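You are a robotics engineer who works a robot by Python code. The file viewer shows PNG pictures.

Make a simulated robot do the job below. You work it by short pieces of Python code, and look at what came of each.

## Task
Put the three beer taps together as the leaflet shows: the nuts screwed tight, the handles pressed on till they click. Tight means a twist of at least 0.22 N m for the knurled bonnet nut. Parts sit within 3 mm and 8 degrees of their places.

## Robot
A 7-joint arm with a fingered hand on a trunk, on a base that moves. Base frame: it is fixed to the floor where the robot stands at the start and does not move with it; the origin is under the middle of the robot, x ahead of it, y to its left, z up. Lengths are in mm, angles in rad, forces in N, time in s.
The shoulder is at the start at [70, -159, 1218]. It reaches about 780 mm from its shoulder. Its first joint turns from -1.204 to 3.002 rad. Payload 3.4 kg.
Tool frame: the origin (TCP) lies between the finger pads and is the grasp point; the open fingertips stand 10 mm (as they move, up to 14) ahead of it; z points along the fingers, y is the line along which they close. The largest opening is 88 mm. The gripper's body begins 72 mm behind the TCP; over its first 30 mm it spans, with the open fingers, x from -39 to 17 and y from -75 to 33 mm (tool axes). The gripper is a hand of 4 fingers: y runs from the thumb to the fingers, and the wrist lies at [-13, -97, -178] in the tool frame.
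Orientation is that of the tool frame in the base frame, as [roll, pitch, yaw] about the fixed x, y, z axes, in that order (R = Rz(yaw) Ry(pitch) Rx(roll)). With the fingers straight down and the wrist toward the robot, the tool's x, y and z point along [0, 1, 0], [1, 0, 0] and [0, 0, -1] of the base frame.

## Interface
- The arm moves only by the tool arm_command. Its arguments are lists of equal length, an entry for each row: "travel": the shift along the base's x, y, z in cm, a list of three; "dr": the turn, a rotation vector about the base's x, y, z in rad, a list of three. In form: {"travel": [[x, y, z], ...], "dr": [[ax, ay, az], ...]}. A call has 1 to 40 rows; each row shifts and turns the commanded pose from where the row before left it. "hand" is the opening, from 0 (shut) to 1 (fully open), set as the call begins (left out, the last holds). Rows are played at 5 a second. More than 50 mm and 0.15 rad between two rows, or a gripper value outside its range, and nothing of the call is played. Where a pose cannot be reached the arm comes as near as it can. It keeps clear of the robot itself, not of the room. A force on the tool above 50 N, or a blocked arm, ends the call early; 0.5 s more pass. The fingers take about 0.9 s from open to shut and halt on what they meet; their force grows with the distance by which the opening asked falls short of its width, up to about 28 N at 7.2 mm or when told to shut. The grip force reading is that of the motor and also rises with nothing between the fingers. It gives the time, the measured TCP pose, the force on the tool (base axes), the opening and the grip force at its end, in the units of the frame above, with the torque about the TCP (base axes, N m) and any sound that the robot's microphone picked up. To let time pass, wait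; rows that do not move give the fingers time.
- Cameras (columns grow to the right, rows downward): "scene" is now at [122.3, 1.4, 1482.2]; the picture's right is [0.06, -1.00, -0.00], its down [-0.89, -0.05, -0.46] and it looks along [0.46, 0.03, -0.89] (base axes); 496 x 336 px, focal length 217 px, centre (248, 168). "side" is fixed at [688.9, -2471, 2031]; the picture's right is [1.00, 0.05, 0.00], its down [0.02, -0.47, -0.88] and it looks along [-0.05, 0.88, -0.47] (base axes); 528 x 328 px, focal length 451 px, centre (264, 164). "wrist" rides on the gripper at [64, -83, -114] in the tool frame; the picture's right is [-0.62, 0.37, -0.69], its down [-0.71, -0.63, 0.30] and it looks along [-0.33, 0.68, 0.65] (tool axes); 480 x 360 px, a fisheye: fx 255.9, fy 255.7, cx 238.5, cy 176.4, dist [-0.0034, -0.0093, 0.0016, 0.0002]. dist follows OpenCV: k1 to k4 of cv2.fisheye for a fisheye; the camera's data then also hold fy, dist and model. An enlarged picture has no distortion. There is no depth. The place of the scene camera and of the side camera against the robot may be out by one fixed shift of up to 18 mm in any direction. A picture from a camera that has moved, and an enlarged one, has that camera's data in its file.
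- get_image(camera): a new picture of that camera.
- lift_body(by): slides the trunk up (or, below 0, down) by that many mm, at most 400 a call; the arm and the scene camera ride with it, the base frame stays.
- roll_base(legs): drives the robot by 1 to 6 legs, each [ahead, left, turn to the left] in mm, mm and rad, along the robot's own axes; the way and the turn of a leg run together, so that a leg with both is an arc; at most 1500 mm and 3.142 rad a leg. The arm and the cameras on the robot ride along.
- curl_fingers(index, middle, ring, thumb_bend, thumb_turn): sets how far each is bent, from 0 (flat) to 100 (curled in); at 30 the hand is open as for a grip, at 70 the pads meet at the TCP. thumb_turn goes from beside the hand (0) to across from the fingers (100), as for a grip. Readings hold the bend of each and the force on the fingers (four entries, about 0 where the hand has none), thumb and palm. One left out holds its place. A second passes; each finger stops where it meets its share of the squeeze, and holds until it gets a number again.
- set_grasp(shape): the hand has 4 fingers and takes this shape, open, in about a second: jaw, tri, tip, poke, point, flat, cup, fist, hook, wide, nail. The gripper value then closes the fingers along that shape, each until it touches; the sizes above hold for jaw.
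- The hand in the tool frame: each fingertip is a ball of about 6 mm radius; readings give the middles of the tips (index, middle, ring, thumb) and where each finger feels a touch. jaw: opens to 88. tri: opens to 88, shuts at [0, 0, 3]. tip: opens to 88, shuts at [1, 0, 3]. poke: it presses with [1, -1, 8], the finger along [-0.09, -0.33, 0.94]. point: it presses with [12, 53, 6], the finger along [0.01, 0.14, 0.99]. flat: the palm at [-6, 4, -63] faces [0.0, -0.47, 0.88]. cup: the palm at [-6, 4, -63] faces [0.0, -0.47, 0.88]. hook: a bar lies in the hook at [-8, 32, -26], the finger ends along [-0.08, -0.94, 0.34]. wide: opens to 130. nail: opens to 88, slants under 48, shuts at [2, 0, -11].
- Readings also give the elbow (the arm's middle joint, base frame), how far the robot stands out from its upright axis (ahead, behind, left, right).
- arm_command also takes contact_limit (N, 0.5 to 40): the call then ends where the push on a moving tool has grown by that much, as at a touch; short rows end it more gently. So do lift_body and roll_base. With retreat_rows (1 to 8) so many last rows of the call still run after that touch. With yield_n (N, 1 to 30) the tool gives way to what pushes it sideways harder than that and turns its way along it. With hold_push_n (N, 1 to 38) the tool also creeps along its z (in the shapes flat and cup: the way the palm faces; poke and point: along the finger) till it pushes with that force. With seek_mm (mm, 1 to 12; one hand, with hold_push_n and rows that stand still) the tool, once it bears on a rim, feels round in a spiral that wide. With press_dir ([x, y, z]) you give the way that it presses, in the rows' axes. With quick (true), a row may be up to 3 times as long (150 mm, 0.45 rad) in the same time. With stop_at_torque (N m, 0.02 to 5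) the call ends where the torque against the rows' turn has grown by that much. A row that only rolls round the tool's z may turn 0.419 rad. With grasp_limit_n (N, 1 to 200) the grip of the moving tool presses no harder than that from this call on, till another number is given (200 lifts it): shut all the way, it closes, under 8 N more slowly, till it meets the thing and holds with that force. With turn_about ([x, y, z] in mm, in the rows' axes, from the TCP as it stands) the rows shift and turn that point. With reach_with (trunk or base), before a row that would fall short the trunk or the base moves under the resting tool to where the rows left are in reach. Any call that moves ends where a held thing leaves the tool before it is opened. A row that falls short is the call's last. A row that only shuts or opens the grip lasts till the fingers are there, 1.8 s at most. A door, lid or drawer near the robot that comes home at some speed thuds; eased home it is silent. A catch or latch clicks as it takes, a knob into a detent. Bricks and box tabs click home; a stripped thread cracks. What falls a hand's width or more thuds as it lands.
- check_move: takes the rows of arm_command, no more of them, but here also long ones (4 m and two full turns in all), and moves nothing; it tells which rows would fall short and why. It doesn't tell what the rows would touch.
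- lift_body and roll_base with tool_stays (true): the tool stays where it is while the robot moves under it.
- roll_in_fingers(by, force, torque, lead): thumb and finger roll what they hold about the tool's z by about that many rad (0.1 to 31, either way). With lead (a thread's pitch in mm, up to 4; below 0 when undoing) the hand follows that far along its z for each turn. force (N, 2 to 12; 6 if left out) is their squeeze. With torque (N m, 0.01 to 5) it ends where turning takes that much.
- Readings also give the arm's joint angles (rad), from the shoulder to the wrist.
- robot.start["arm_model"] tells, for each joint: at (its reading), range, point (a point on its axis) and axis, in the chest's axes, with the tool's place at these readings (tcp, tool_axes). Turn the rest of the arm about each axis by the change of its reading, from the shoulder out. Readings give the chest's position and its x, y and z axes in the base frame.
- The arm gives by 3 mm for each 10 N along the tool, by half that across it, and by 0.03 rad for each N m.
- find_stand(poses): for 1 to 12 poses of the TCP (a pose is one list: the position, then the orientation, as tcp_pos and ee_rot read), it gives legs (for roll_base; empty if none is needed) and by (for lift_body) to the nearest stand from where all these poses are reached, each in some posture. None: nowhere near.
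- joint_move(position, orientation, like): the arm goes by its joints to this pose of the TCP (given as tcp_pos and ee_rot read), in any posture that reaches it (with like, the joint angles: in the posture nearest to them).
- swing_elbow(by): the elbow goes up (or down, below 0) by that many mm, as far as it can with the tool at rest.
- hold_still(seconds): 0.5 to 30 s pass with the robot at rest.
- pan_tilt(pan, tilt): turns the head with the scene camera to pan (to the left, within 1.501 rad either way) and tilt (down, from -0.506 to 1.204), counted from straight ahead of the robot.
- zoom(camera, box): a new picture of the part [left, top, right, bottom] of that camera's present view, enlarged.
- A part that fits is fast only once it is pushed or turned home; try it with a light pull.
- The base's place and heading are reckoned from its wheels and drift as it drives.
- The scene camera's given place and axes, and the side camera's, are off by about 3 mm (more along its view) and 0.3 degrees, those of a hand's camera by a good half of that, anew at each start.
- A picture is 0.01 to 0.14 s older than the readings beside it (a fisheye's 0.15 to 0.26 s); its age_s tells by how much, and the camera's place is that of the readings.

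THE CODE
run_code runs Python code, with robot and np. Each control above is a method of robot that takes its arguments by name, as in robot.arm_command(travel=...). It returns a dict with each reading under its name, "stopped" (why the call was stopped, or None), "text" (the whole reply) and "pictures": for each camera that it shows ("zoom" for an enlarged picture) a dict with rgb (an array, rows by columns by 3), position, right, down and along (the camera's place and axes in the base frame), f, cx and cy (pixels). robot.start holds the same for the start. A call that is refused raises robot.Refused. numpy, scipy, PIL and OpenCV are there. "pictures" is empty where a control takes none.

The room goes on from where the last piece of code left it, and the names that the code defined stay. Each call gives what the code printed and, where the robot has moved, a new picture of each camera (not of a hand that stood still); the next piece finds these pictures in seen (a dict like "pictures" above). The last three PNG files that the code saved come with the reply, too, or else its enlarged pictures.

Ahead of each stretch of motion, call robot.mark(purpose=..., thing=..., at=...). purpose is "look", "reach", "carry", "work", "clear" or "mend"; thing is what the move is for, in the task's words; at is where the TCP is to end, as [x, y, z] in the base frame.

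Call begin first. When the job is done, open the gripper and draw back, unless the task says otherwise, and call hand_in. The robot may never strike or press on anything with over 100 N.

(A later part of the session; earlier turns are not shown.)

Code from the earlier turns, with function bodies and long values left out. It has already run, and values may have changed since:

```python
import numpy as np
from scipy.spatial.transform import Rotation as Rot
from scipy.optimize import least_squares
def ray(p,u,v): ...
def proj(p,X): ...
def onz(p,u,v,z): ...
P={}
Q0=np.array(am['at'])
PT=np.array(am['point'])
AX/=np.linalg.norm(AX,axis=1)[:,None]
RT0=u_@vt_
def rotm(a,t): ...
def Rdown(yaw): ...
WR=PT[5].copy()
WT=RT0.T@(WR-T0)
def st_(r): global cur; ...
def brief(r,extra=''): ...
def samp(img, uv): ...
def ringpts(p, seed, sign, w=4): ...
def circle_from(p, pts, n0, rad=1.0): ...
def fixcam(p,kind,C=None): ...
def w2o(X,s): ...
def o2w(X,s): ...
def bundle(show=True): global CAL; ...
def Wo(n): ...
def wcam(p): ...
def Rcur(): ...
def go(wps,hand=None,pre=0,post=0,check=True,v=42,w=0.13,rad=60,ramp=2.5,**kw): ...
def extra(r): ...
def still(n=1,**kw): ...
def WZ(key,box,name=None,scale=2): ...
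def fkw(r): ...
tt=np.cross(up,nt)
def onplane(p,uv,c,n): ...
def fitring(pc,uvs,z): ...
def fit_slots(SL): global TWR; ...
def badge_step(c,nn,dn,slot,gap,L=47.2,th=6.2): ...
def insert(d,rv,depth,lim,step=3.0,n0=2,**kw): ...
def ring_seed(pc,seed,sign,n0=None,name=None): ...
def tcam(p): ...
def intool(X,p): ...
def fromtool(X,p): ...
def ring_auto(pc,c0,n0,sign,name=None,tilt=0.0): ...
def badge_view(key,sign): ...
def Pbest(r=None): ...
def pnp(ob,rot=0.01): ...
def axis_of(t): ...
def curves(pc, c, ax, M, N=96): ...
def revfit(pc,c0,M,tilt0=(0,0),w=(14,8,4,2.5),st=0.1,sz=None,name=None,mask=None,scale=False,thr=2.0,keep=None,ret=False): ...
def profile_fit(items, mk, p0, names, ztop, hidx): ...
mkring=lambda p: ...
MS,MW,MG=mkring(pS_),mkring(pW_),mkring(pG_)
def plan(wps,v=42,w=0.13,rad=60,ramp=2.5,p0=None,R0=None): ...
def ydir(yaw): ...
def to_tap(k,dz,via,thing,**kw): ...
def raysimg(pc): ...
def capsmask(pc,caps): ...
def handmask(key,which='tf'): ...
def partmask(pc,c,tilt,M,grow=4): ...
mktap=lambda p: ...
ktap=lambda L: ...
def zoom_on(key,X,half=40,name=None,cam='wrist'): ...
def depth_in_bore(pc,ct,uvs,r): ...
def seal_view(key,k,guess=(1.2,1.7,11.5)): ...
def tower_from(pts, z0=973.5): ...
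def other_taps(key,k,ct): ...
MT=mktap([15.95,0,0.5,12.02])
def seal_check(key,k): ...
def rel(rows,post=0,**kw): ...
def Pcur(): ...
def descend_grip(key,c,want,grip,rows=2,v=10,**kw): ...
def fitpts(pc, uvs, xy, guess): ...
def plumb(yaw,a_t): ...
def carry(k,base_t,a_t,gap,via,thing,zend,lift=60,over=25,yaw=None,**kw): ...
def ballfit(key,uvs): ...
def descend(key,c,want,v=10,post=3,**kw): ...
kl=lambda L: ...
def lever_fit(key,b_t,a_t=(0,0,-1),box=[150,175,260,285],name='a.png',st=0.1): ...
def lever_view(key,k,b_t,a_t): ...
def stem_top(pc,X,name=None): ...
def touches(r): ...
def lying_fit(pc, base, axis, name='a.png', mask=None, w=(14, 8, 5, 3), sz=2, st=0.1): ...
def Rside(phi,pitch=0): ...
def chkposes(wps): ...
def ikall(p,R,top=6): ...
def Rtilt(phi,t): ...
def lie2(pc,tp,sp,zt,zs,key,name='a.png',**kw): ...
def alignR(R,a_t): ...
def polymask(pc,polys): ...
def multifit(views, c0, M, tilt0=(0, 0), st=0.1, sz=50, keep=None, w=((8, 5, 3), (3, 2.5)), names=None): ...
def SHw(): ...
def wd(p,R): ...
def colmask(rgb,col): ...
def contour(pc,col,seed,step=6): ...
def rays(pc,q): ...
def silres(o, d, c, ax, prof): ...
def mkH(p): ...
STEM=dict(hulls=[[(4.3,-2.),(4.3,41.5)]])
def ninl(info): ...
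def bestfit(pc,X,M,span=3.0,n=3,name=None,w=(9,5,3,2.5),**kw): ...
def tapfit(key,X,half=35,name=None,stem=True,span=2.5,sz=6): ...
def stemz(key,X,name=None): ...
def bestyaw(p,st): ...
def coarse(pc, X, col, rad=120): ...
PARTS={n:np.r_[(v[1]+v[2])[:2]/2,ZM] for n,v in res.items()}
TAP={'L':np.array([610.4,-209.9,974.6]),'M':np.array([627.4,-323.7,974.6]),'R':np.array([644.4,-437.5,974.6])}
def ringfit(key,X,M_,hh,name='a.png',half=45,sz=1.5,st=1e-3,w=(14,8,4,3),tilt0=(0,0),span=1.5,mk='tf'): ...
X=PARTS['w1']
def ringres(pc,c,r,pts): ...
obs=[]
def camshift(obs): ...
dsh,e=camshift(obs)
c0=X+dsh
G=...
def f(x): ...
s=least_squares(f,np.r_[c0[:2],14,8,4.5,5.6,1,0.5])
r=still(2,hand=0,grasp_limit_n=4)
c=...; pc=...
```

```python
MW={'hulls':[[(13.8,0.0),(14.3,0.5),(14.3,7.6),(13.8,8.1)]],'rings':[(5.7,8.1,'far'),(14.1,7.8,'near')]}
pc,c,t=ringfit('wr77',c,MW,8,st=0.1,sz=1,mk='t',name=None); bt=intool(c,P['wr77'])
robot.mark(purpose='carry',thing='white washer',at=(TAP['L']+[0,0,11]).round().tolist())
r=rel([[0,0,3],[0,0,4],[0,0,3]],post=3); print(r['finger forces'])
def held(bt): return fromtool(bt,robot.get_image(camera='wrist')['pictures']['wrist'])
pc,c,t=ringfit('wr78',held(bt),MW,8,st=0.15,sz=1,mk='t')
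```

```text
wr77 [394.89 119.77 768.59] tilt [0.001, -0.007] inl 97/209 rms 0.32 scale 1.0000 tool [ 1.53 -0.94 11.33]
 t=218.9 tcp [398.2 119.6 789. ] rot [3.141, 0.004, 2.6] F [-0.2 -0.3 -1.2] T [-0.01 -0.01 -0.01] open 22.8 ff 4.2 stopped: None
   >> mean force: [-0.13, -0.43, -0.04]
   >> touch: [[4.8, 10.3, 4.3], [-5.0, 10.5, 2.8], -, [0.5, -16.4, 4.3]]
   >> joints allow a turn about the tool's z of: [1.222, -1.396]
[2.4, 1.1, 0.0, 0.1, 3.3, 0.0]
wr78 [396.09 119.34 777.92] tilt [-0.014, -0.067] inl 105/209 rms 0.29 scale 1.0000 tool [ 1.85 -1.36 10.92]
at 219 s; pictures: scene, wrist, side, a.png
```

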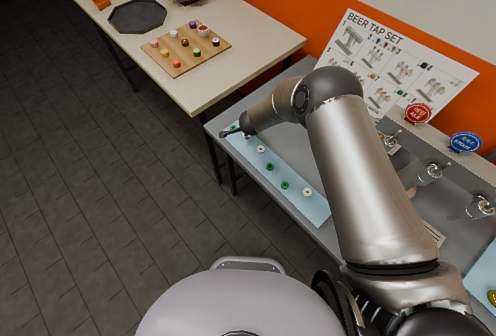

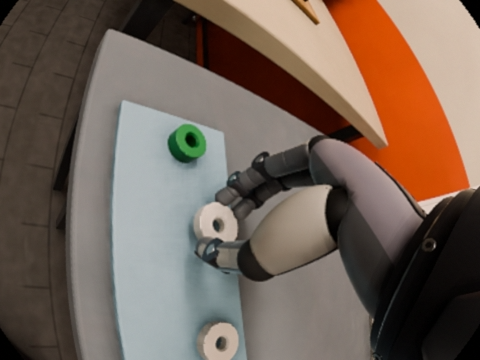

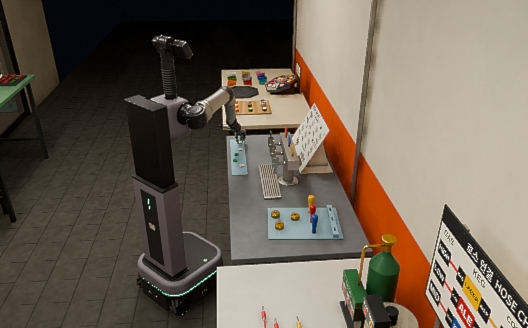

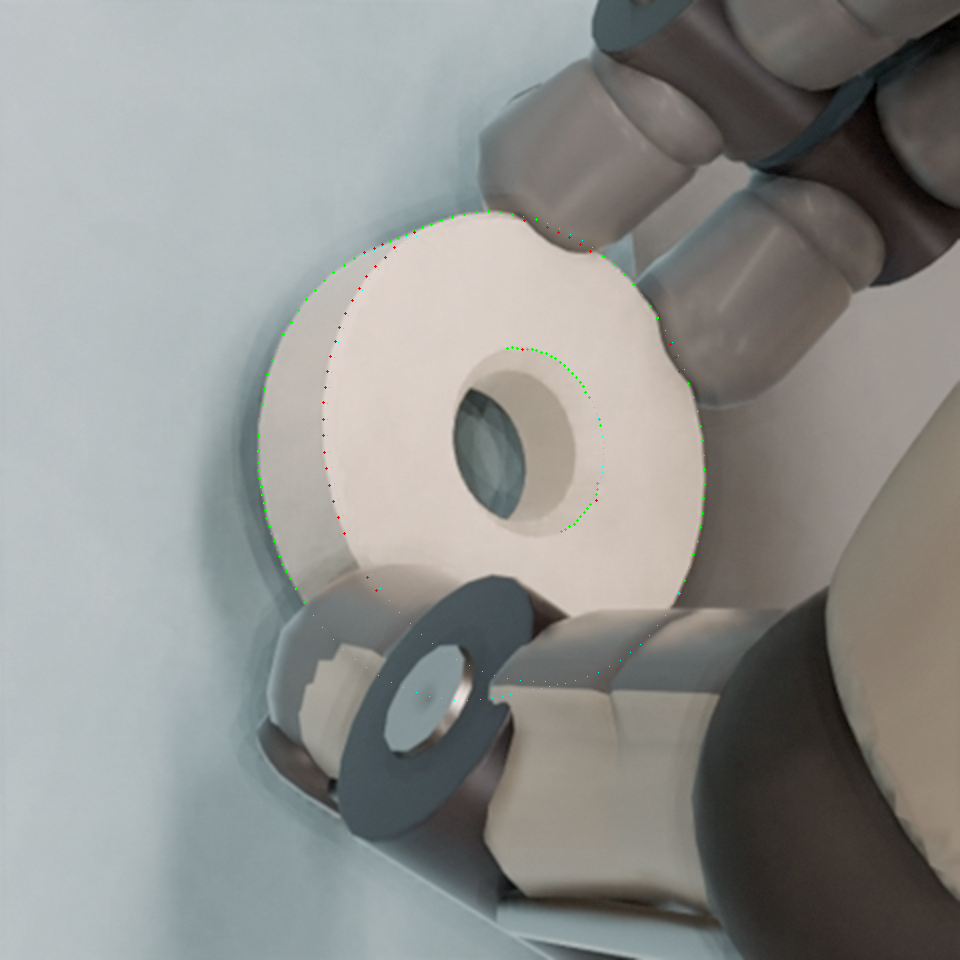

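```python
bt=intool(c,P['wr78']); t0=t.copy()
r=still(4); print(r['finger forces'],r['fingertips'])
pc,c,t=ringfit('wr79',held(bt),MW,8,st=0.15,sz=1,mk='t',tilt0=t0,span=0.5)
```

```text
t=219.8 tcp [398.1 119.5 788.8] rot [3.141, 0.002, 2.6] F [ 0.3 -0.8  0.2] T [ 0.02 -0.01 -0.01] open 22.8 ff 3.9 stopped: None
   >> mean force: [0.05, 0.37, -0.13]
   >> touch: [[4.8, 10.8, 4.0], [-5.8, 10.3, 2.7], -, [0.3, -15.6, 3.2]]
   >> joints allow a turn about the tool's z of: [1.222, -1.396]
[2.4, 1.1, 0.1, 0.0, 3.2, 0.0] [[8.5, 15.6, 5.1], [-6.3, 14.8, 3.6], [-21.3, -5.0, -52.1], [-0.5, -20.4, 2.4]]
wr79 [396.95 119.41 776.89] tilt [-0.019, -0.092] inl 100/201 rms 0.38 scale 1.0000 tool [ 1.17 -0.74 11.7 ]
at 220 s; pictures: scene, wrist, side, a.png
```

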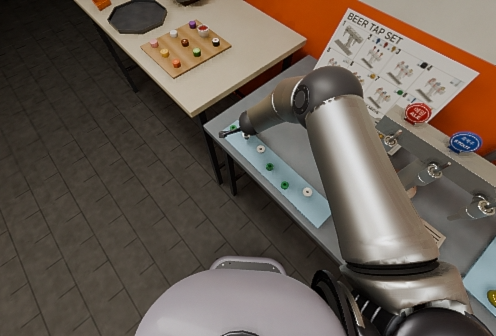

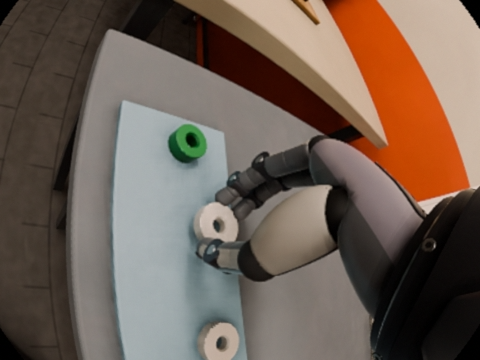

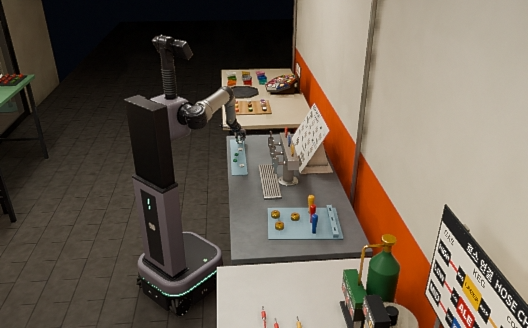

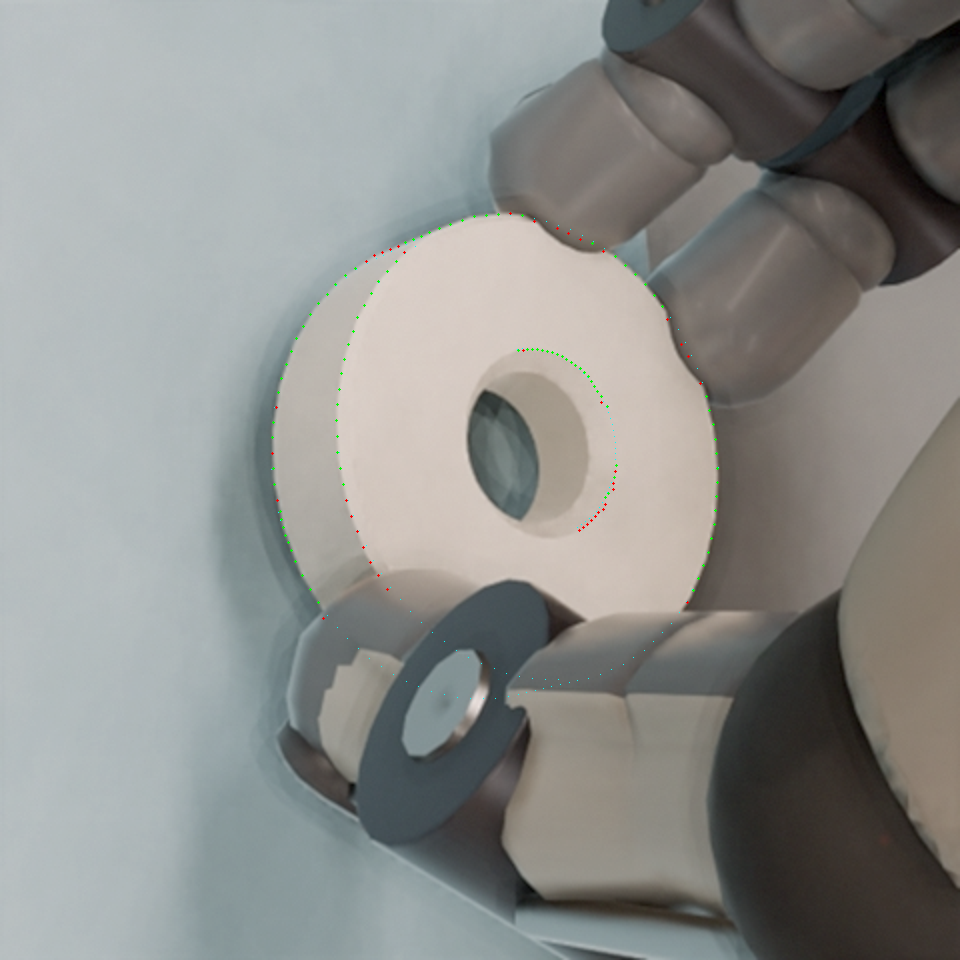

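```python
t_,R_=tcam(P['wr79']); at=R_.T@axis_of((t+t0)/2); bt=(intool(c,P['wr79'])+bt)/2; print(bt,at)
STOP=40.8
def over_stem(k,bt,at,gap,yaw,via,lift=60,**kw):
    Rg=alignR(Rot.from_matrix(Rdown(yaw)),at); h=TAP[k]+[0,0,STOP+gap]-Rg.apply(bt); p=Pcur()
    return go([(p+[0,0,lift],Rcur())]+via+[(h+[0,0,22],Rg),(h,Rg)],post=3,**kw)
r=over_stem('L',bt,at,9,2.1,[((530,-110,1045),2.25)],rad=70)
print(r['joint angles'],r['finger forces'])
def held_fit(key,bt,at,M_,hh,name='a.png',st=0.1,half=45,w=(10,6,4,3),span=0.7):
    p=robot.get_image(camera='wrist')['pictures']['wrist']; t_,R_=tcam(p); a=R_@at
    pc,c,t=ringfit(key,fromtool(bt,p),M_,hh,st=st,sz=1,mk='t',tilt0=(-a[1],a[0]),span=span,name=name,half=half,w=w)
    t_,R_=tcam(P[key]); return pc,c,t,intool(c,P[key]),R_.T@axis_of(t)
pc,c,t,bt2,at2=held_fit('wr80',bt,at,MW,8)
p2=zoom_on('wr80s',TAP['L']+[0,0,25],45,name='b.png')
```

```text
[ 1.51 -1.05 11.31] [ 0.07 -0.03 -1.  ]
rows 19 t=224.3 tcp [ 612.1 -210.8 1035.3] rot [-3.111, -0.069, 2.099] F [0.2 0.2 0. ] T [ 0.03  0.02 -0.02] open 22.7 ff 4.2 stopped: None
   >> mean force: [-0.23, -0.16, -0.26]
   >> touch: [[5.3, 10.6, 4.2], [-4.8, 10.1, 2.9], -, [0.0, -16.1, 3.8]]
   >> joints allow a turn about the tool's z of: [4.887, 0.0]
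[2.925, 0.321, -0.435, 2.114, 2.674, 0.093, -2.827] [2.2, 1.2, 0.1, 0.0, 2.8, 0.0]
wr80 [ 609.13 -210.95 1024.13] tilt [0.009, -0.028] inl 91/200 rms 0.36 scale 1.0000 tool [ 1.27 -0.98 11.33]
at 224 s; pictures: scene, wrist, side, a.png, b.png
```

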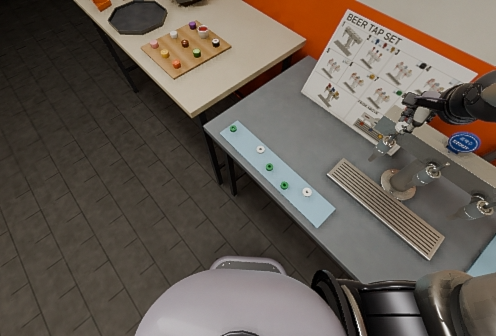

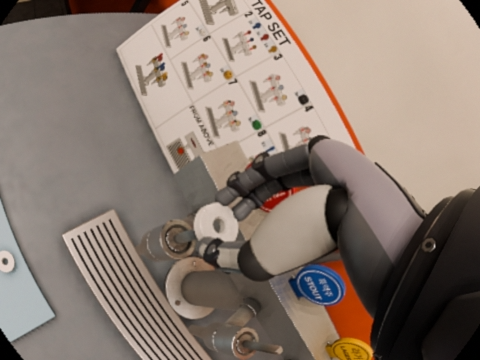

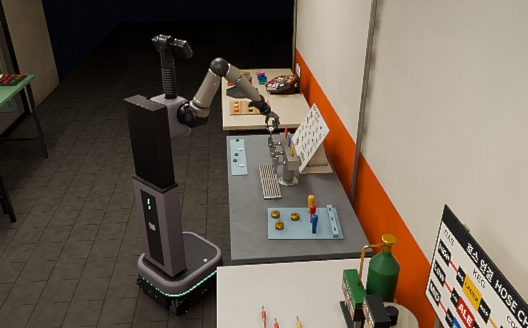

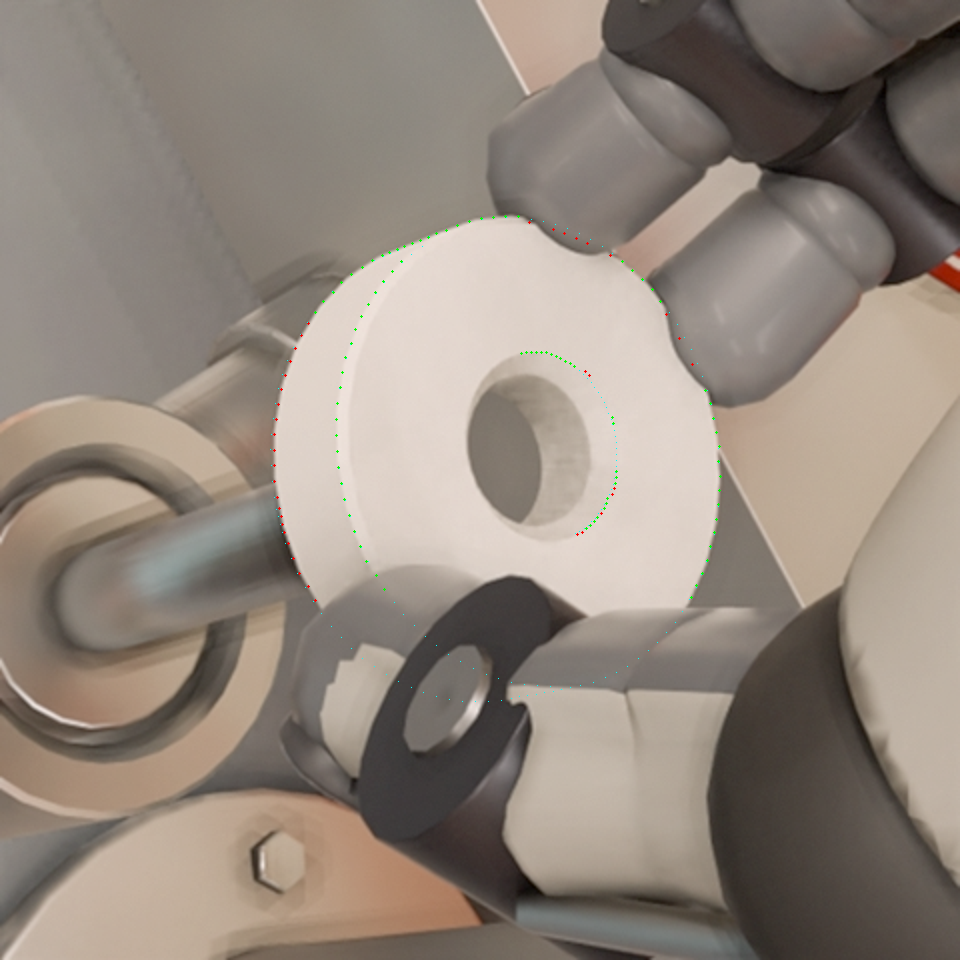

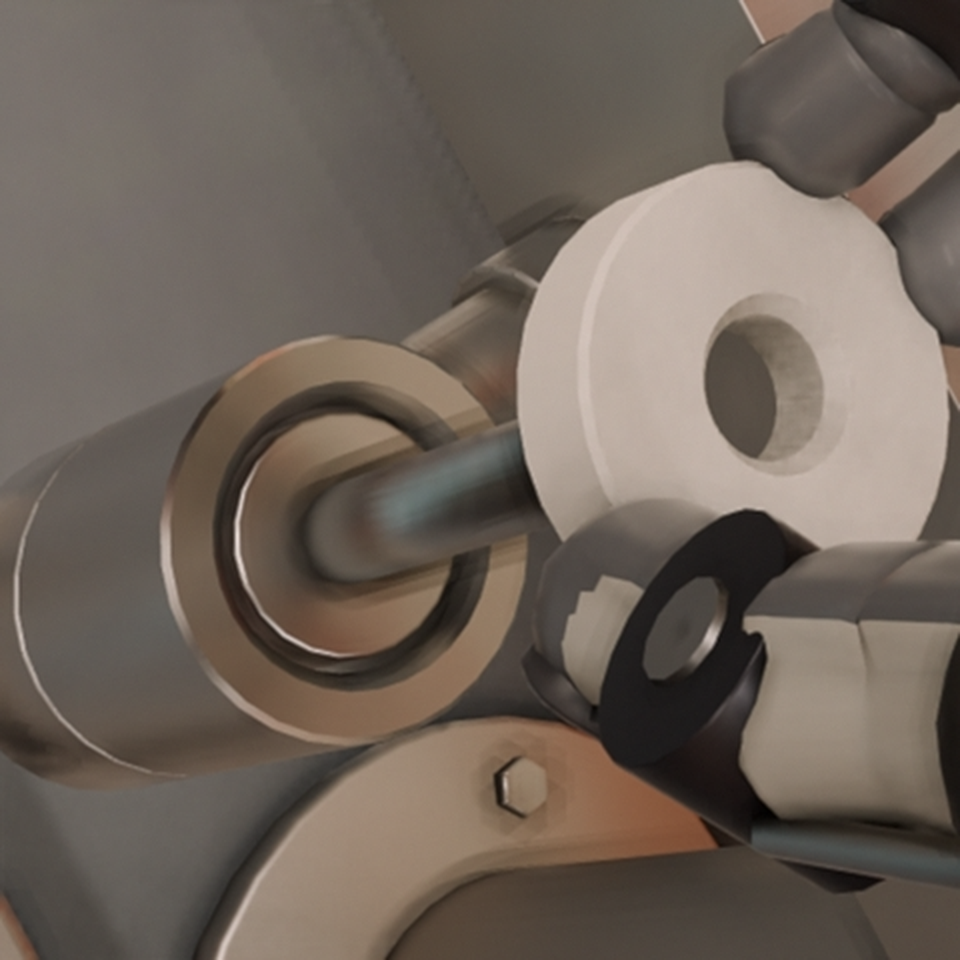

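```python
def rel_solve(items):
    # items: (offset measured in one picture, ray direction, sigma across, sigma along)
    A=np.zeros((3,3)); b=np.zeros(3)
    for d,u,sa,sl in items:
        u=u/np.linalg.norm(u); Wt=(np.eye(3)-np.outer(u,u))/sa**2+np.outer(u,u)/sl**2; A+=Wt; b+=Wt@d
    return np.linalg.solve(A,b)
def tap_w(key,k,c,t,M_,name='b.png',half=45,X=None):
    X=TAP[k] if X is None else X
    pj=zoom_on(key,X+[0,0,8],half); m=partmask(pj,X,(0,0),STEM,grow=12)|handmask(key)|partmask(pj,c,t,M_)
    ct,_,info=bestfit(pj,X,MT,span=2.2,st=2e-3,sz=5,mask=m,keep=ktap,name=name); print('tap',ct,info,'tap-part',ct-c); return pj,ct
p2,ct=tap_w('wr80s','L',c,t,MW)
cM,info=tapfit('wr80M',ct-115*tt,name=None); print(cM,info,cM-ct); T_=tower_from({'L':(ct,0),'M':(cM,0)},z0=974.6); print(T_['L']-c)
ps=zoom_on('sc80',TAP['L']+[0,0,25],22,cam='scene')
cs,ts,info=bestfit(ps,c,MW,span=1.5,st=0.05,sz=0.05,name='a.png'); print(cs,ts,info)
cts,_,info=bestfit(ps,TAP['L'],MT,span=1.5,st=1e-3,sz=0.05,mask=partmask(ps,TAP['L'],(0,0),STEM,grow=8),keep=ktap,name='c.png'); print(cts,info,cts-cs)
d=rel_solve([(T_['L']-c,c-np.array(pc['position']),0.4,1.5),(cts-cs,cs-np.array(ps['position']),0.4,20)]); print(d)
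print(chkposes([(Pcur()+[0,0,-50],Rcur())]))
```

```text
tap [ 609.99 -212.27  973.62] inl 108/218 rms 0.31 scale 1.0000 tap-part [  0.86  -1.32 -50.51]
[ 627.01 -326.06  974.12] inl 131/230 rms 0.22 scale 1.0000 [  17.02 -113.79    0.51]
tower [ 626.88 -325.93  974.3 ] [ -0.6   -0.04 150.1 ] res 0.5
[  0.55  -1.28 -49.89]
[ 609.72 -208.89 1024.13] [ 0.   -0.03] inl 101/199 rms 0.39 scale 1.0000
[ 609.94 -209.91  974.6 ] inl 119/216 rms 0.27 scale 1.0000 [  0.22  -1.03 -49.53]
[  0.38  -1.13 -49.67]
every row is in reach
at 224 s; pictures: scene, wrist, side, b.png, a.png, c.png
```

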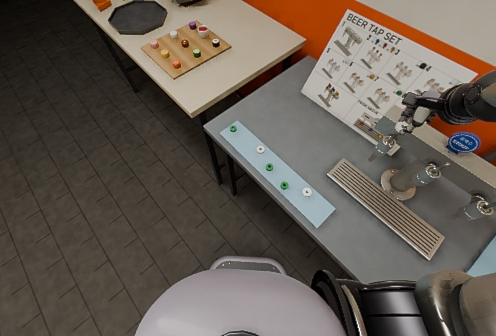

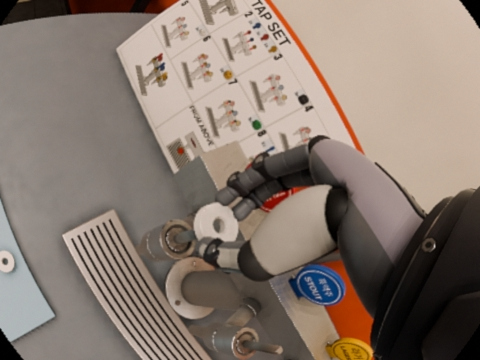

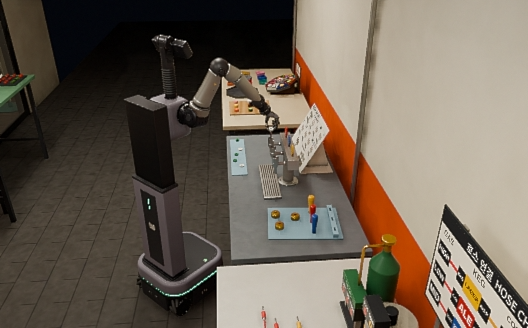

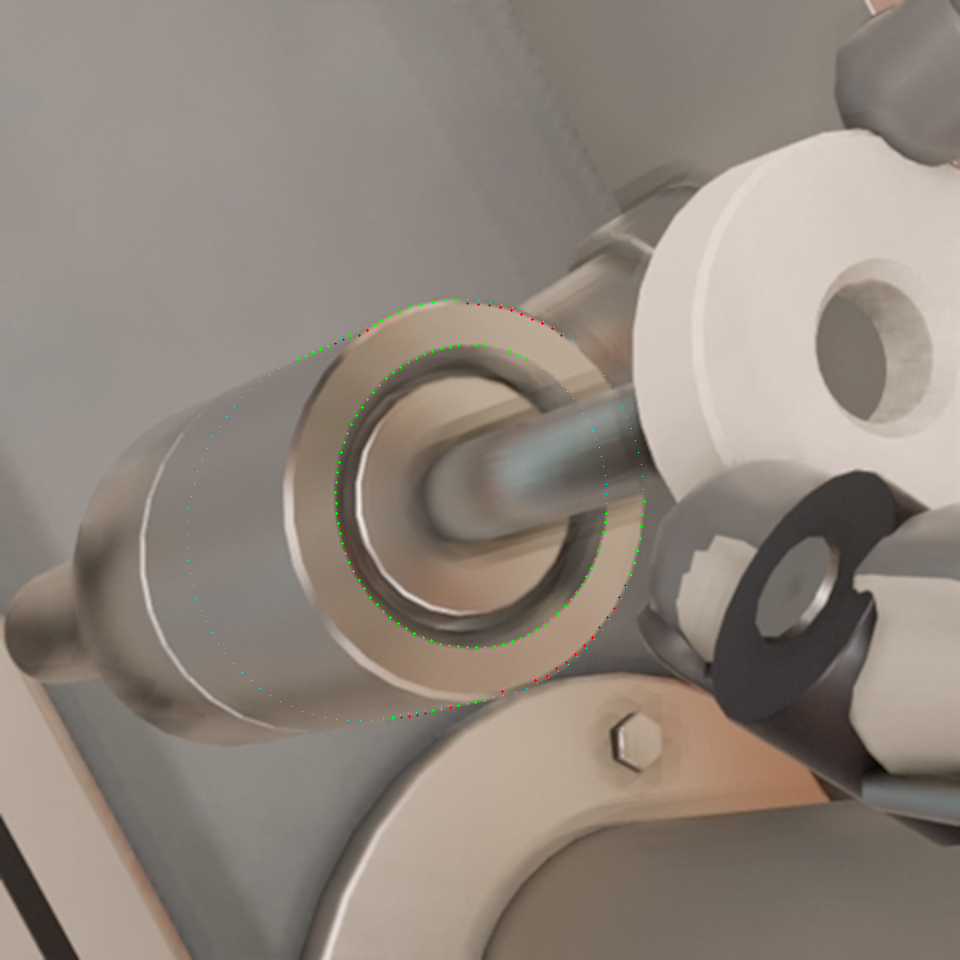

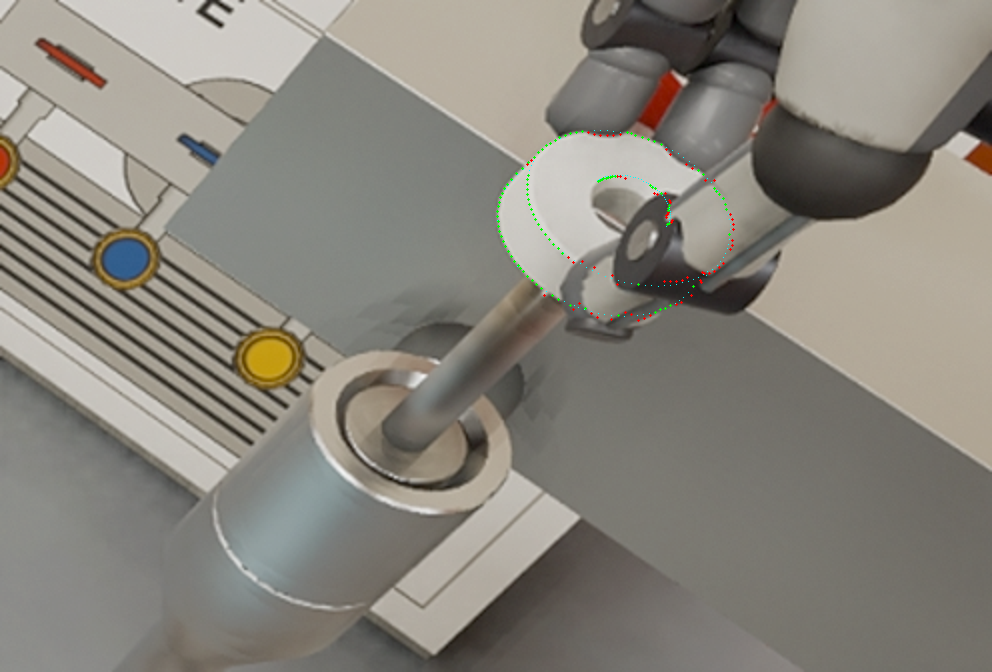

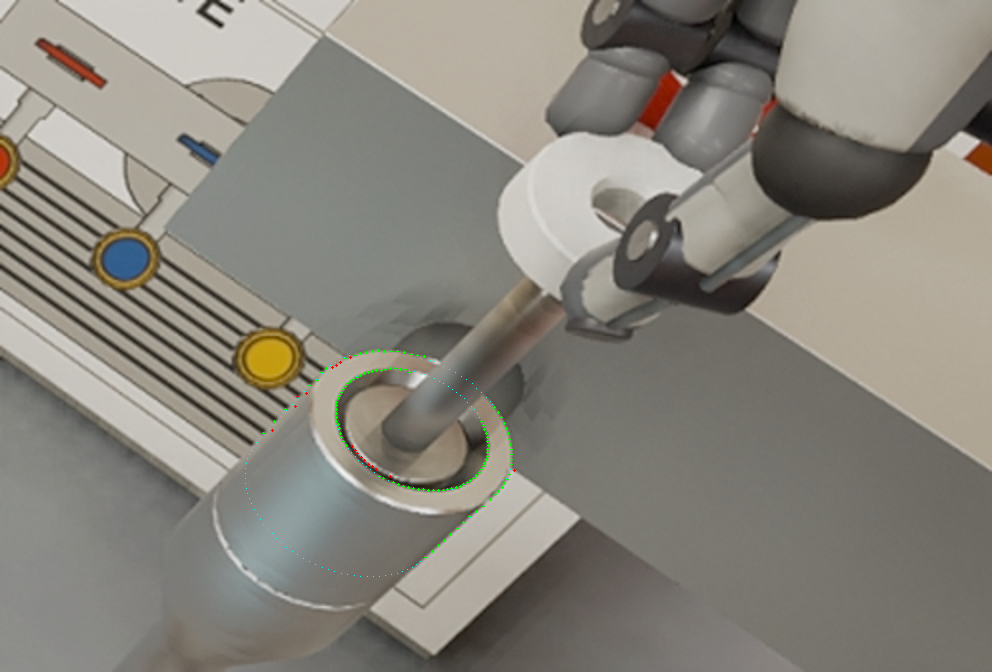

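```python
def slide(d,tilt,bt,lead,depth,lim,step=5.0,slow=()):
    # lead-in with the sideways correction, then straight down
    rv=np.array([-tilt[0],-tilt[1],0.]); dd=np.array([d[0],d[1],-lead])-np.cross(rv,Rcur().apply(bt))*[1,1,0]
    steps=list(slow); rest=depth-sum(steps); n=int(np.ceil(rest/step)); steps+=[rest/n]*n
    tr=[(dd*[.7,.7,.4]/10).tolist(),(dd*[.3,.3,.6]/10).tolist()]+[[0,0,-s/10] for s in steps]; dr=[(rv/2).tolist()]*2+[[0,0,0]]*len(steps)
    z0=cur['tcp_pos'][2]; r=st_(robot.arm_command(travel=tr,dr=dr,contact_limit=lim)); brief(r); extra(r); print('went down',round(z0-r['tcp_pos'][2],1),'of',round(lead+depth,1)); return r
r=slide(d,(0.005,-0.028),bt2,5,44.0,2.5,slow=(3,3,3))
print(r['joint angles'])
pc=zoom_on('wr81',Pcur(),60,name='a.png')
```

```text
t=226.6 tcp [ 614.2 -211.8 1011.4] rot [-3.093, -0.083, 2.097] F [-0.1 -0.3  0.1] T [0.   0.   0.02] open 7.1 ff 0.0 stopped: stopped in row 9: the held thing left the tool; the commanded pose is now the measured one
   >> joints allow a turn about the tool's z of: [5.061, -0.175]
   >> stopped in row 9: the held thing left the tool; the commanded pose is now the measured one
went down 23.9 of 49.0
[2.861, 0.367, -0.431, 2.105, 2.494, 0.049, -2.66]
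at 227 s; pictures: scene, wrist, side, a.png
```

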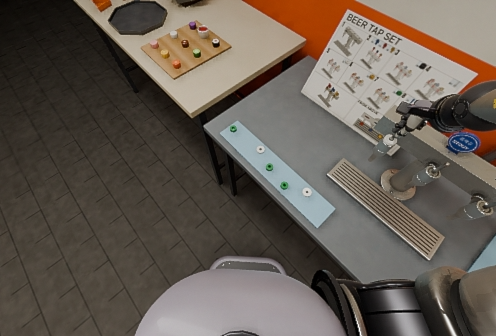

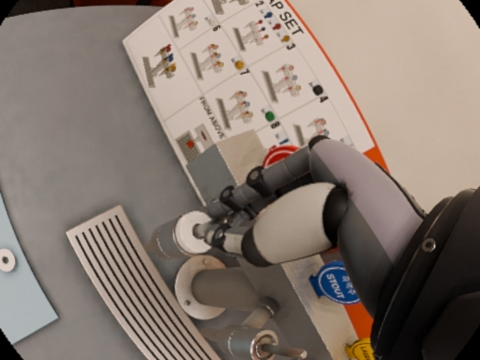

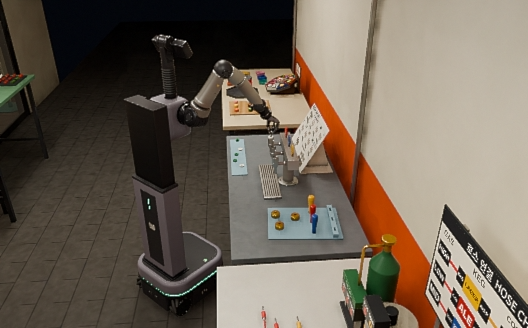

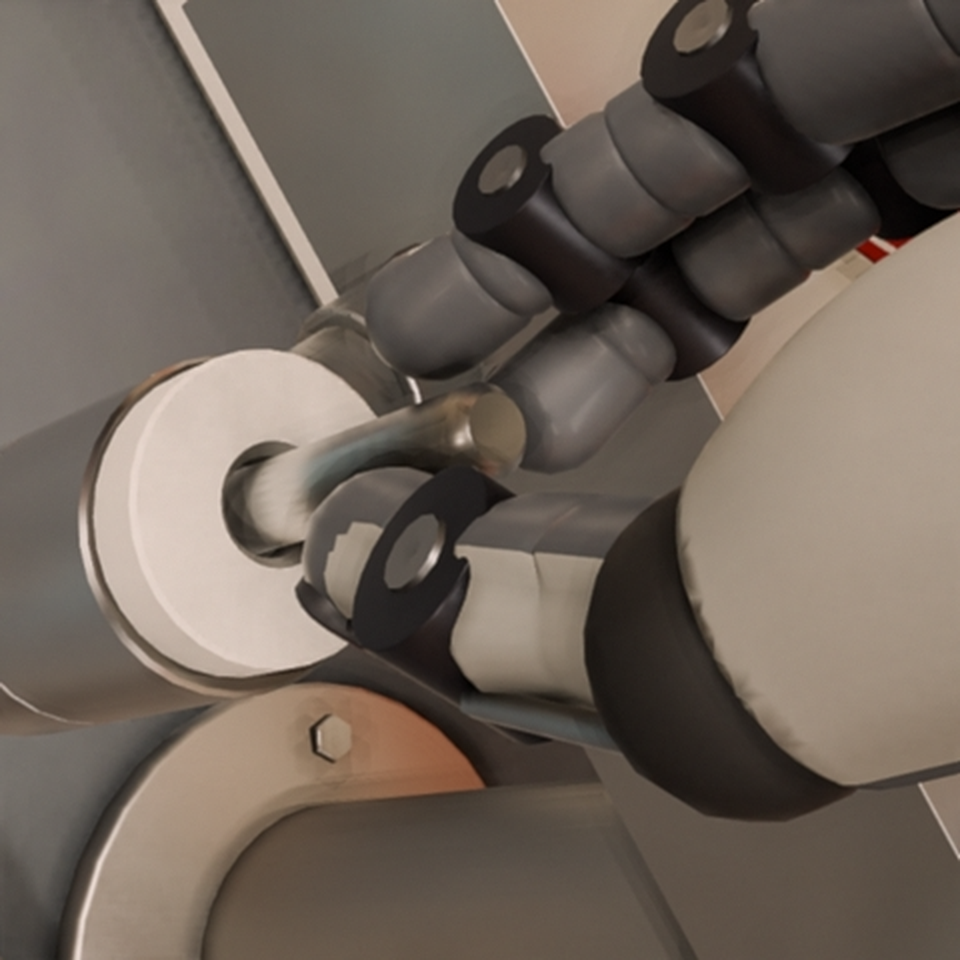

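```python
pj=zoom_on('wr81w',TAP['L']+[0,0,5],40); m=partmask(pj,TAP['L']+[0,-2,0],(0,0),dict(hulls=[[(4.3,8.),(4.3,41.5)]]),grow=10)|handmask('wr81w')
cw,tw,info=bestfit(pj,TAP['L']+[0,-2,0],MW,span=2,st=0.1,sz=3,mask=m,name='a.png'); print(cw,tw,info)
cM,info=tapfit('wr81M',TAP['M']+[0,-2,0]); print(cM,info,cw-(cM+115*tt))
def family(p,R,n=8):
    R=R if isinstance(R,Rot) else Rot.from_matrix(Rdown(R)); S=ikall(p,R)
    if S is None: print('none'); return
    S=S[(S[:,1]>-0.35)&(S[:,0]>0.3)&(S[:,5]>-0.6)&(S[:,9]>1050)&(S[:,0]+0*S[:,2]>0.3)&(np.abs(S[:,2])<1.7)]
    S=S[np.argsort(S[:,8])]
    for s in S[np.linspace(0,len(S)-1,min(n,len(S))).astype(int)]: print('   ',s[:7].round(2).tolist(),s[7:10].round().tolist(),round(s[10],2))
print(cur['elbow'],SHw())
for k,y in (('L',2.1),('L',1.5),('M',1.9),('M',1.2),('R',1.6),('R',1.0)):
    print(k,y); family(TAP[k]+[0,0,30],y,6)
```

```text
[ 610.07 -209.79  977.13] [0. 0.] inl 91/196 rms 0.24 scale 1.0000
[ 627.98 -324.24  975.44] inl 124/239 rms 0.22 scale 1.0000 [-0.96  0.7   1.69]
[385.9, -395.5, 1410.0] [ 241.12 -405.05 1170.09]
L 2.1
    [2.28, 1.61, 0.92, 2.15, 1.04, 1.26, -2.13] [477.0, -557.0, 1164.0] 0.36
    [2.83, 0.34, -0.4, 2.15, 0.87, 0.12, -1.04] [387.0, -384.0, 1410.0] 0.13
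    [2.73, 0.13, -0.49, 2.15, -1.0, 0.15, 0.97] [361.0, -328.0, 1413.0] 0.24
    [2.67, 0.03, -0.54, 2.15, -1.19, 0.25, 1.23] [348.0, -300.0, 1408.0] 0.29
    [2.54, -0.16, -0.67, 2.15, 1.88, -0.46, -1.7] [324.0, -247.0, 1387.0] 0.24
    [2.38, -0.34, -0.83, 2.15, -1.24, 0.68, 1.58] [304.0, -200.0, 1352.0] 0.06
L 1.5
    [2.11, 1.38, 1.03, 2.11, 1.01, 1.6, -1.44] [501.0, -509.0, 1197.0] 0.4
    [2.79, 0.98, 0.14, 2.11, 1.25, 1.2, -1.24] [474.0, -477.0, 1311.0] 0.18
    [2.8, 0.51, -0.11, 2.11, 1.47, 0.76, -1.13] [418.0, -402.0, 1388.0] 0.17
    [2.73, 0.17, -0.27, 2.11, -1.47, -0.43, 2.01] [367.0, -330.0, 1410.0] 0.24
    [2.65, -0.05, -0.39, 2.11, 1.98, 0.21, -1.31] [332.0, -280.0, 1405.0] 0.31
    [2.55, -0.26, -0.53, 2.11, 0.42, -0.1, 0.37] [300.0, -232.0, 1384.0] 0.15
M 1.9
    [1.66, 1.96, 1.55, 2.24, 1.07, 1.24, -2.19] [410.0, -630.0, 1163.0] 0.28
    [2.91, 0.3, -0.75, 2.24, -0.64, 0.13, 0.45] [370.0, -402.0, 1420.0] 0.06
    [2.74, 0.13, -0.82, 2.24, -1.16, 0.32, 1.1] [363.0, -339.0, 1415.0] 0.23
    [2.55, -0.02, -0.92, 2.24, -1.23, 0.54, 1.31] [356.0, -279.0, 1394.0] 0.28
    [2.25, -0.21, -1.11, 2.24, -1.19, 0.86, 1.5] [349.0, -204.0, 1335.0] 0.19
    [1.77, -0.35, -1.47, 2.24, -1.05, 1.28, 1.73] [346.0, -149.0, 1221.0] 0.05
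M 1.2
    [1.8, 1.72, 1.41, 2.2, 0.94, 1.75, -1.44] [458.0, -584.0, 1162.0] 0.26
    [2.9, 0.36, -0.49, 2.2, 1.54, 0.57, -1.03] [382.0, -402.0, 1413.0] 0.07
    [2.83, 0.26, -0.53, 2.2, -1.54, -0.46, 2.11] [371.0, -372.0, 1417.0] 0.13
    [2.7, 0.06, -0.62, 2.2, -1.32, -0.23, 2.01] [350.0, -313.0, 1412.0] 0.26
    [2.56, -0.13, -0.74, 2.2, 0.22, -0.07, 0.59] [331.0, -257.0, 1391.0] 0.27
    [2.38, -0.29, -0.88, 2.2, -1.78, 0.26, 2.72] [315.0, -207.0, 1356.0] 0.11
R 1.6
    [1.61, 2.22, 1.59, 2.2, 1.07, 1.23, -2.18] [346.0, -666.0, 1165.0] 0.31
    [2.18, 2.26, 1.31, 2.2, 0.91, 1.52, -2.38] [353.0, -644.0, 1074.0] 0.3
    [2.77, 0.25, -1.09, 2.2, -1.2, 0.31, 1.16] [382.0, -374.0, 1412.0] 0.2
    [2.55, 0.15, -1.15, 2.2, -1.25, 0.53, 1.35] [392.0, -316.0, 1390.0] 0.31
    [2.1, -0.0, -1.35, 2.2, -1.17, 0.96, 1.59] [409.0, -225.0, 1306.0] 0.31
    [1.63, -0.05, -1.58, 2.2, -1.01, 1.36, 1.82] [420.0, -189.0, 1187.0] 0.31
R 1.0
    [1.63, 2.02, 1.57, 2.18, 0.93, 1.67, -1.54] [395.0, -640.0, 1165.0] 0.33
    [2.91, 0.34, -0.85, 2.18, 1.55, 0.39, -1.07] [378.0, -412.0, 1416.0] 0.05
    [2.63, 0.12, -0.95, 2.18, -0.93, -0.05, 1.6] [376.0, -320.0, 1402.0] 0.33
    [2.43, -0.01, -1.05, 2.18, -1.69, 0.19, 2.48] [376.0, -264.0, 1373.0] 0.33
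    [2.11, -0.15, -1.25, 2.18, 1.66, -0.53, -0.67] [376.0, -199.0, 1305.0] 0.25
    [1.63, -0.23, -1.57, 2.18, -1.31, 0.98, 2.59] [380.0, -161.0, 1187.0] 0.17
at 227 s; pictures: a.png
```

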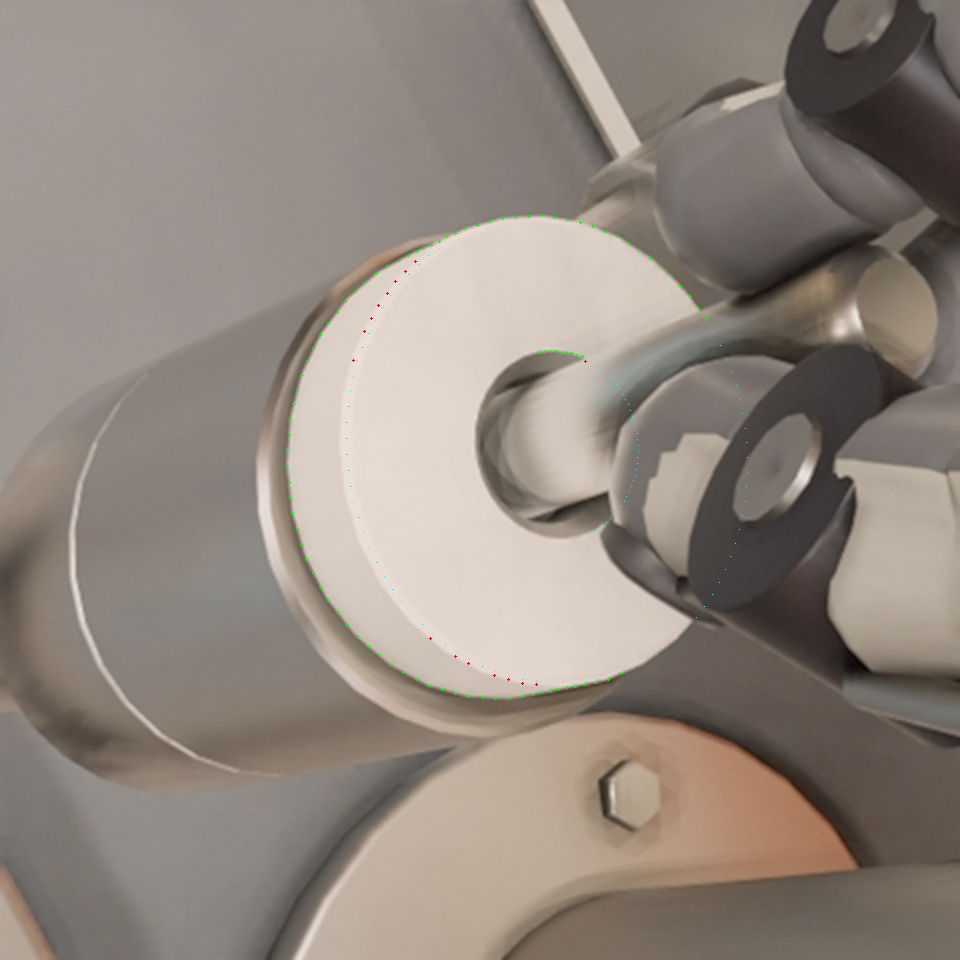

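```python
X=PARTS['w2']; p=Pcur()
A=[(p+[0,0,24],Rcur()),((540,-130,1030),2.3),(X+[8,-12,100],2.6),(X+[0,0,27],2.6)]
for yt in (1.9,1.5,1.2):
    print(yt,chkposes(A+[(X+[0,0,10],2.6),(X+[0,0,70],2.6),((520,-200,1045),(2.6+yt)/2),(TAP['M']+[0,0,82],yt),(TAP['M']+[0,0,20],yt)])[:200])
robot.mark(purpose='reach',thing='white washer',at=(X+[0,0,10]).round().tolist())
r=go(A,hand=0.47,pre=1,post=3,rad=70)
print(r['joint angles'],r['elbow'])
pc,c,t=ringfit('wr82',X+[0,-1.5,1],MW,8,sz=3,span=2)
obs=[(ray(pc,*proj(pc,c+[0,0,5])),X+[0,0,5])]
for n in ('g1','g2'):
    pj,cj,_=ringfit('wr82'+n,PARTS[n]+(c-X),MG,12,name=None,sz=0.3,half=35); obs.append((ray(pj,*proj(pj,cj+[0,0,5])),PARTS[n]+[0,0,5]))
dsh,e=camshift(obs); print(dsh,e,'tool',intool(X+dsh,P['wr82']))
```

```text
1.9 would fall short: row 3, 4, 5, 6, 7, 8 (row 3: the arm would meet the robot's body; short by 86.0 mm and 0.105 rad; another posture of the arm reaches the last pose; with reach_with the robot looks fo
1.5 would fall short: row 3, 4, 5, 6, 7, 8 (row 3: the arm would meet the robot's body; short by 86.0 mm and 0.105 rad; another posture of the arm reaches the last pose; with reach_with the robot looks fo
1.2 would fall short: row 3, 4, 5, 6, 7, 8, 9 (row 3: the arm would meet the robot's body; short by 86.0 mm and 0.105 rad; another posture of the arm reaches the last pose; with reach_with the robot looks
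Traceback (most recent call last):
  File "code148", line 6, in <module>
    r=go(A,hand=0.47,pre=1,post=3,rad=70)
  File "code22", line 36, in go
    if 'every row' not in t: raise RuntimeError(t)
                             ^^^^^^^^^^^^^^^^^^^^^
RuntimeError: would fall short: row 10, 11, 12, 13, 14, 15 (row 10: the arm would meet the robot's body; short by 29.0 mm and 0.035 rad; another posture of the arm reaches the last pose; with reach_with the robot looks for a place from which the rows are in reach)
at 227 s; pictures: scene, wrist, side
```

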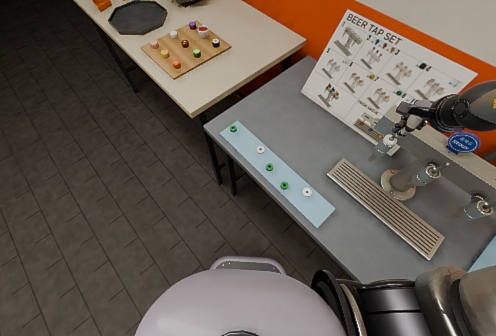

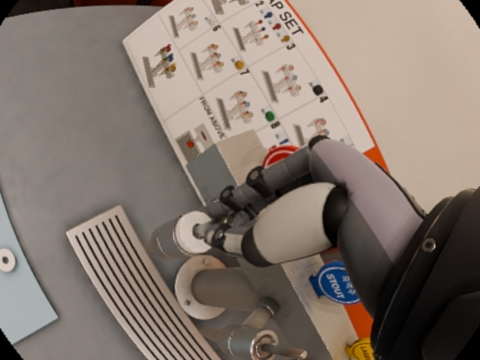

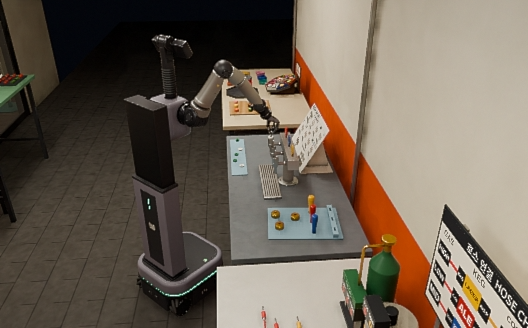

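```python
am=robot.start['arm_model']; print(str(am)[:300])
TCP0=WR-RT0@WT
def fk(q):
    R=np.eye(3); t=np.zeros(3); pts=[]
    for i in range(7):
        Ri=rotm(AX[i],q[i]-Q0[i]); pts.append(R@PT[i]+t); t=R@(PT[i]-Ri@PT[i])+t; R=R@Ri
    A=np.array(cur['chest axes']).T; o=np.array(cur['chest position'])
    return A@(R@TCP0+t)+o,Rot.from_matrix(A@R@RT0),A@pts[3]+o,A@(R@WR+t)+o
print(fk(cur['joint angles'])[0],Pcur())
def family(p,R,n=8):
    R=R if isinstance(R,Rot) else Rot.from_matrix(Rdown(R)); S=ikall(p,R)
    if S is None: print('none'); return
    S=S[(S[:,1]>-0.35)&(S[:,0]>0.2)&(S[:,5]>0)&(S[:,9]>1000)&(S[:,2]>-0.5)&(S[:,2]<2.2)]
    S=S[np.argsort(S[:,2])]; S=S[np.linspace(0,len(S)-1,min(n,len(S))).astype(int)]
    for s in S: print('   ',s[:7].round(2).tolist(),s[7:10].round().tolist(),round(s[10],2))
    return S
S=family(X+[0,0,60],2.5,10)
```

```text
{'at': [2.52305, 0.34418, -1.24791, 1.76592, -1.79612, 1.10741, 1.12993], 'range': [[-1.15192, 2.96706], [-0.40143, 2.56563], [-2.56563, 2.56563], [0.03491, 2.51327], [-2.86234, 2.86234], [-2.00713, 2.00713], [-3.00197, 3.00197]], 'point': [[69.7, -90.1, 0.4], [69.7, -156.7, 0.6], [115.5, -184.9, 65
[ 611.15 -211.06 1012.34] [ 613.92 -211.55 1011.75]
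    [2.07, -0.28, 0.16, 1.71, 0.62, 0.35, -0.34] [325.0, -157.0, 1272.0] 0.12
    [2.04, -0.18, 0.24, 1.71, 0.72, 0.41, -0.55] [350.0, -166.0, 1270.0] 0.22
    [1.98, 0.01, 0.4, 1.71, 0.81, 0.55, -0.85] [395.0, -186.0, 1257.0] 0.41
    [1.88, 0.19, 0.58, 1.71, 0.82, 0.69, -1.08] [434.0, -210.0, 1233.0] 0.59
    [1.82, 0.27, 0.68, 1.71, 0.81, 0.76, -1.18] [450.0, -222.0, 1217.0] 0.67
    [1.67, 0.41, 0.9, 1.71, 0.76, 0.9, -1.36] [474.0, -247.0, 1179.0] 0.8
    [1.48, 0.52, 1.15, 1.71, 0.68, 1.03, -1.54] [486.0, -271.0, 1135.0] 0.8
    [1.37, 0.55, 1.29, 1.71, 0.64, 1.09, -1.63] [487.0, -282.0, 1112.0] 0.8
    [1.13, 0.58, 1.59, 1.71, 0.54, 1.19, -1.8] [480.0, -301.0, 1065.0] 0.8
    [0.9, 0.55, 1.88, 1.71, 0.42, 1.28, -1.98] [461.0, -315.0, 1019.0] 0.68
at 227 s; pictures: none, as the robot has not moved
```

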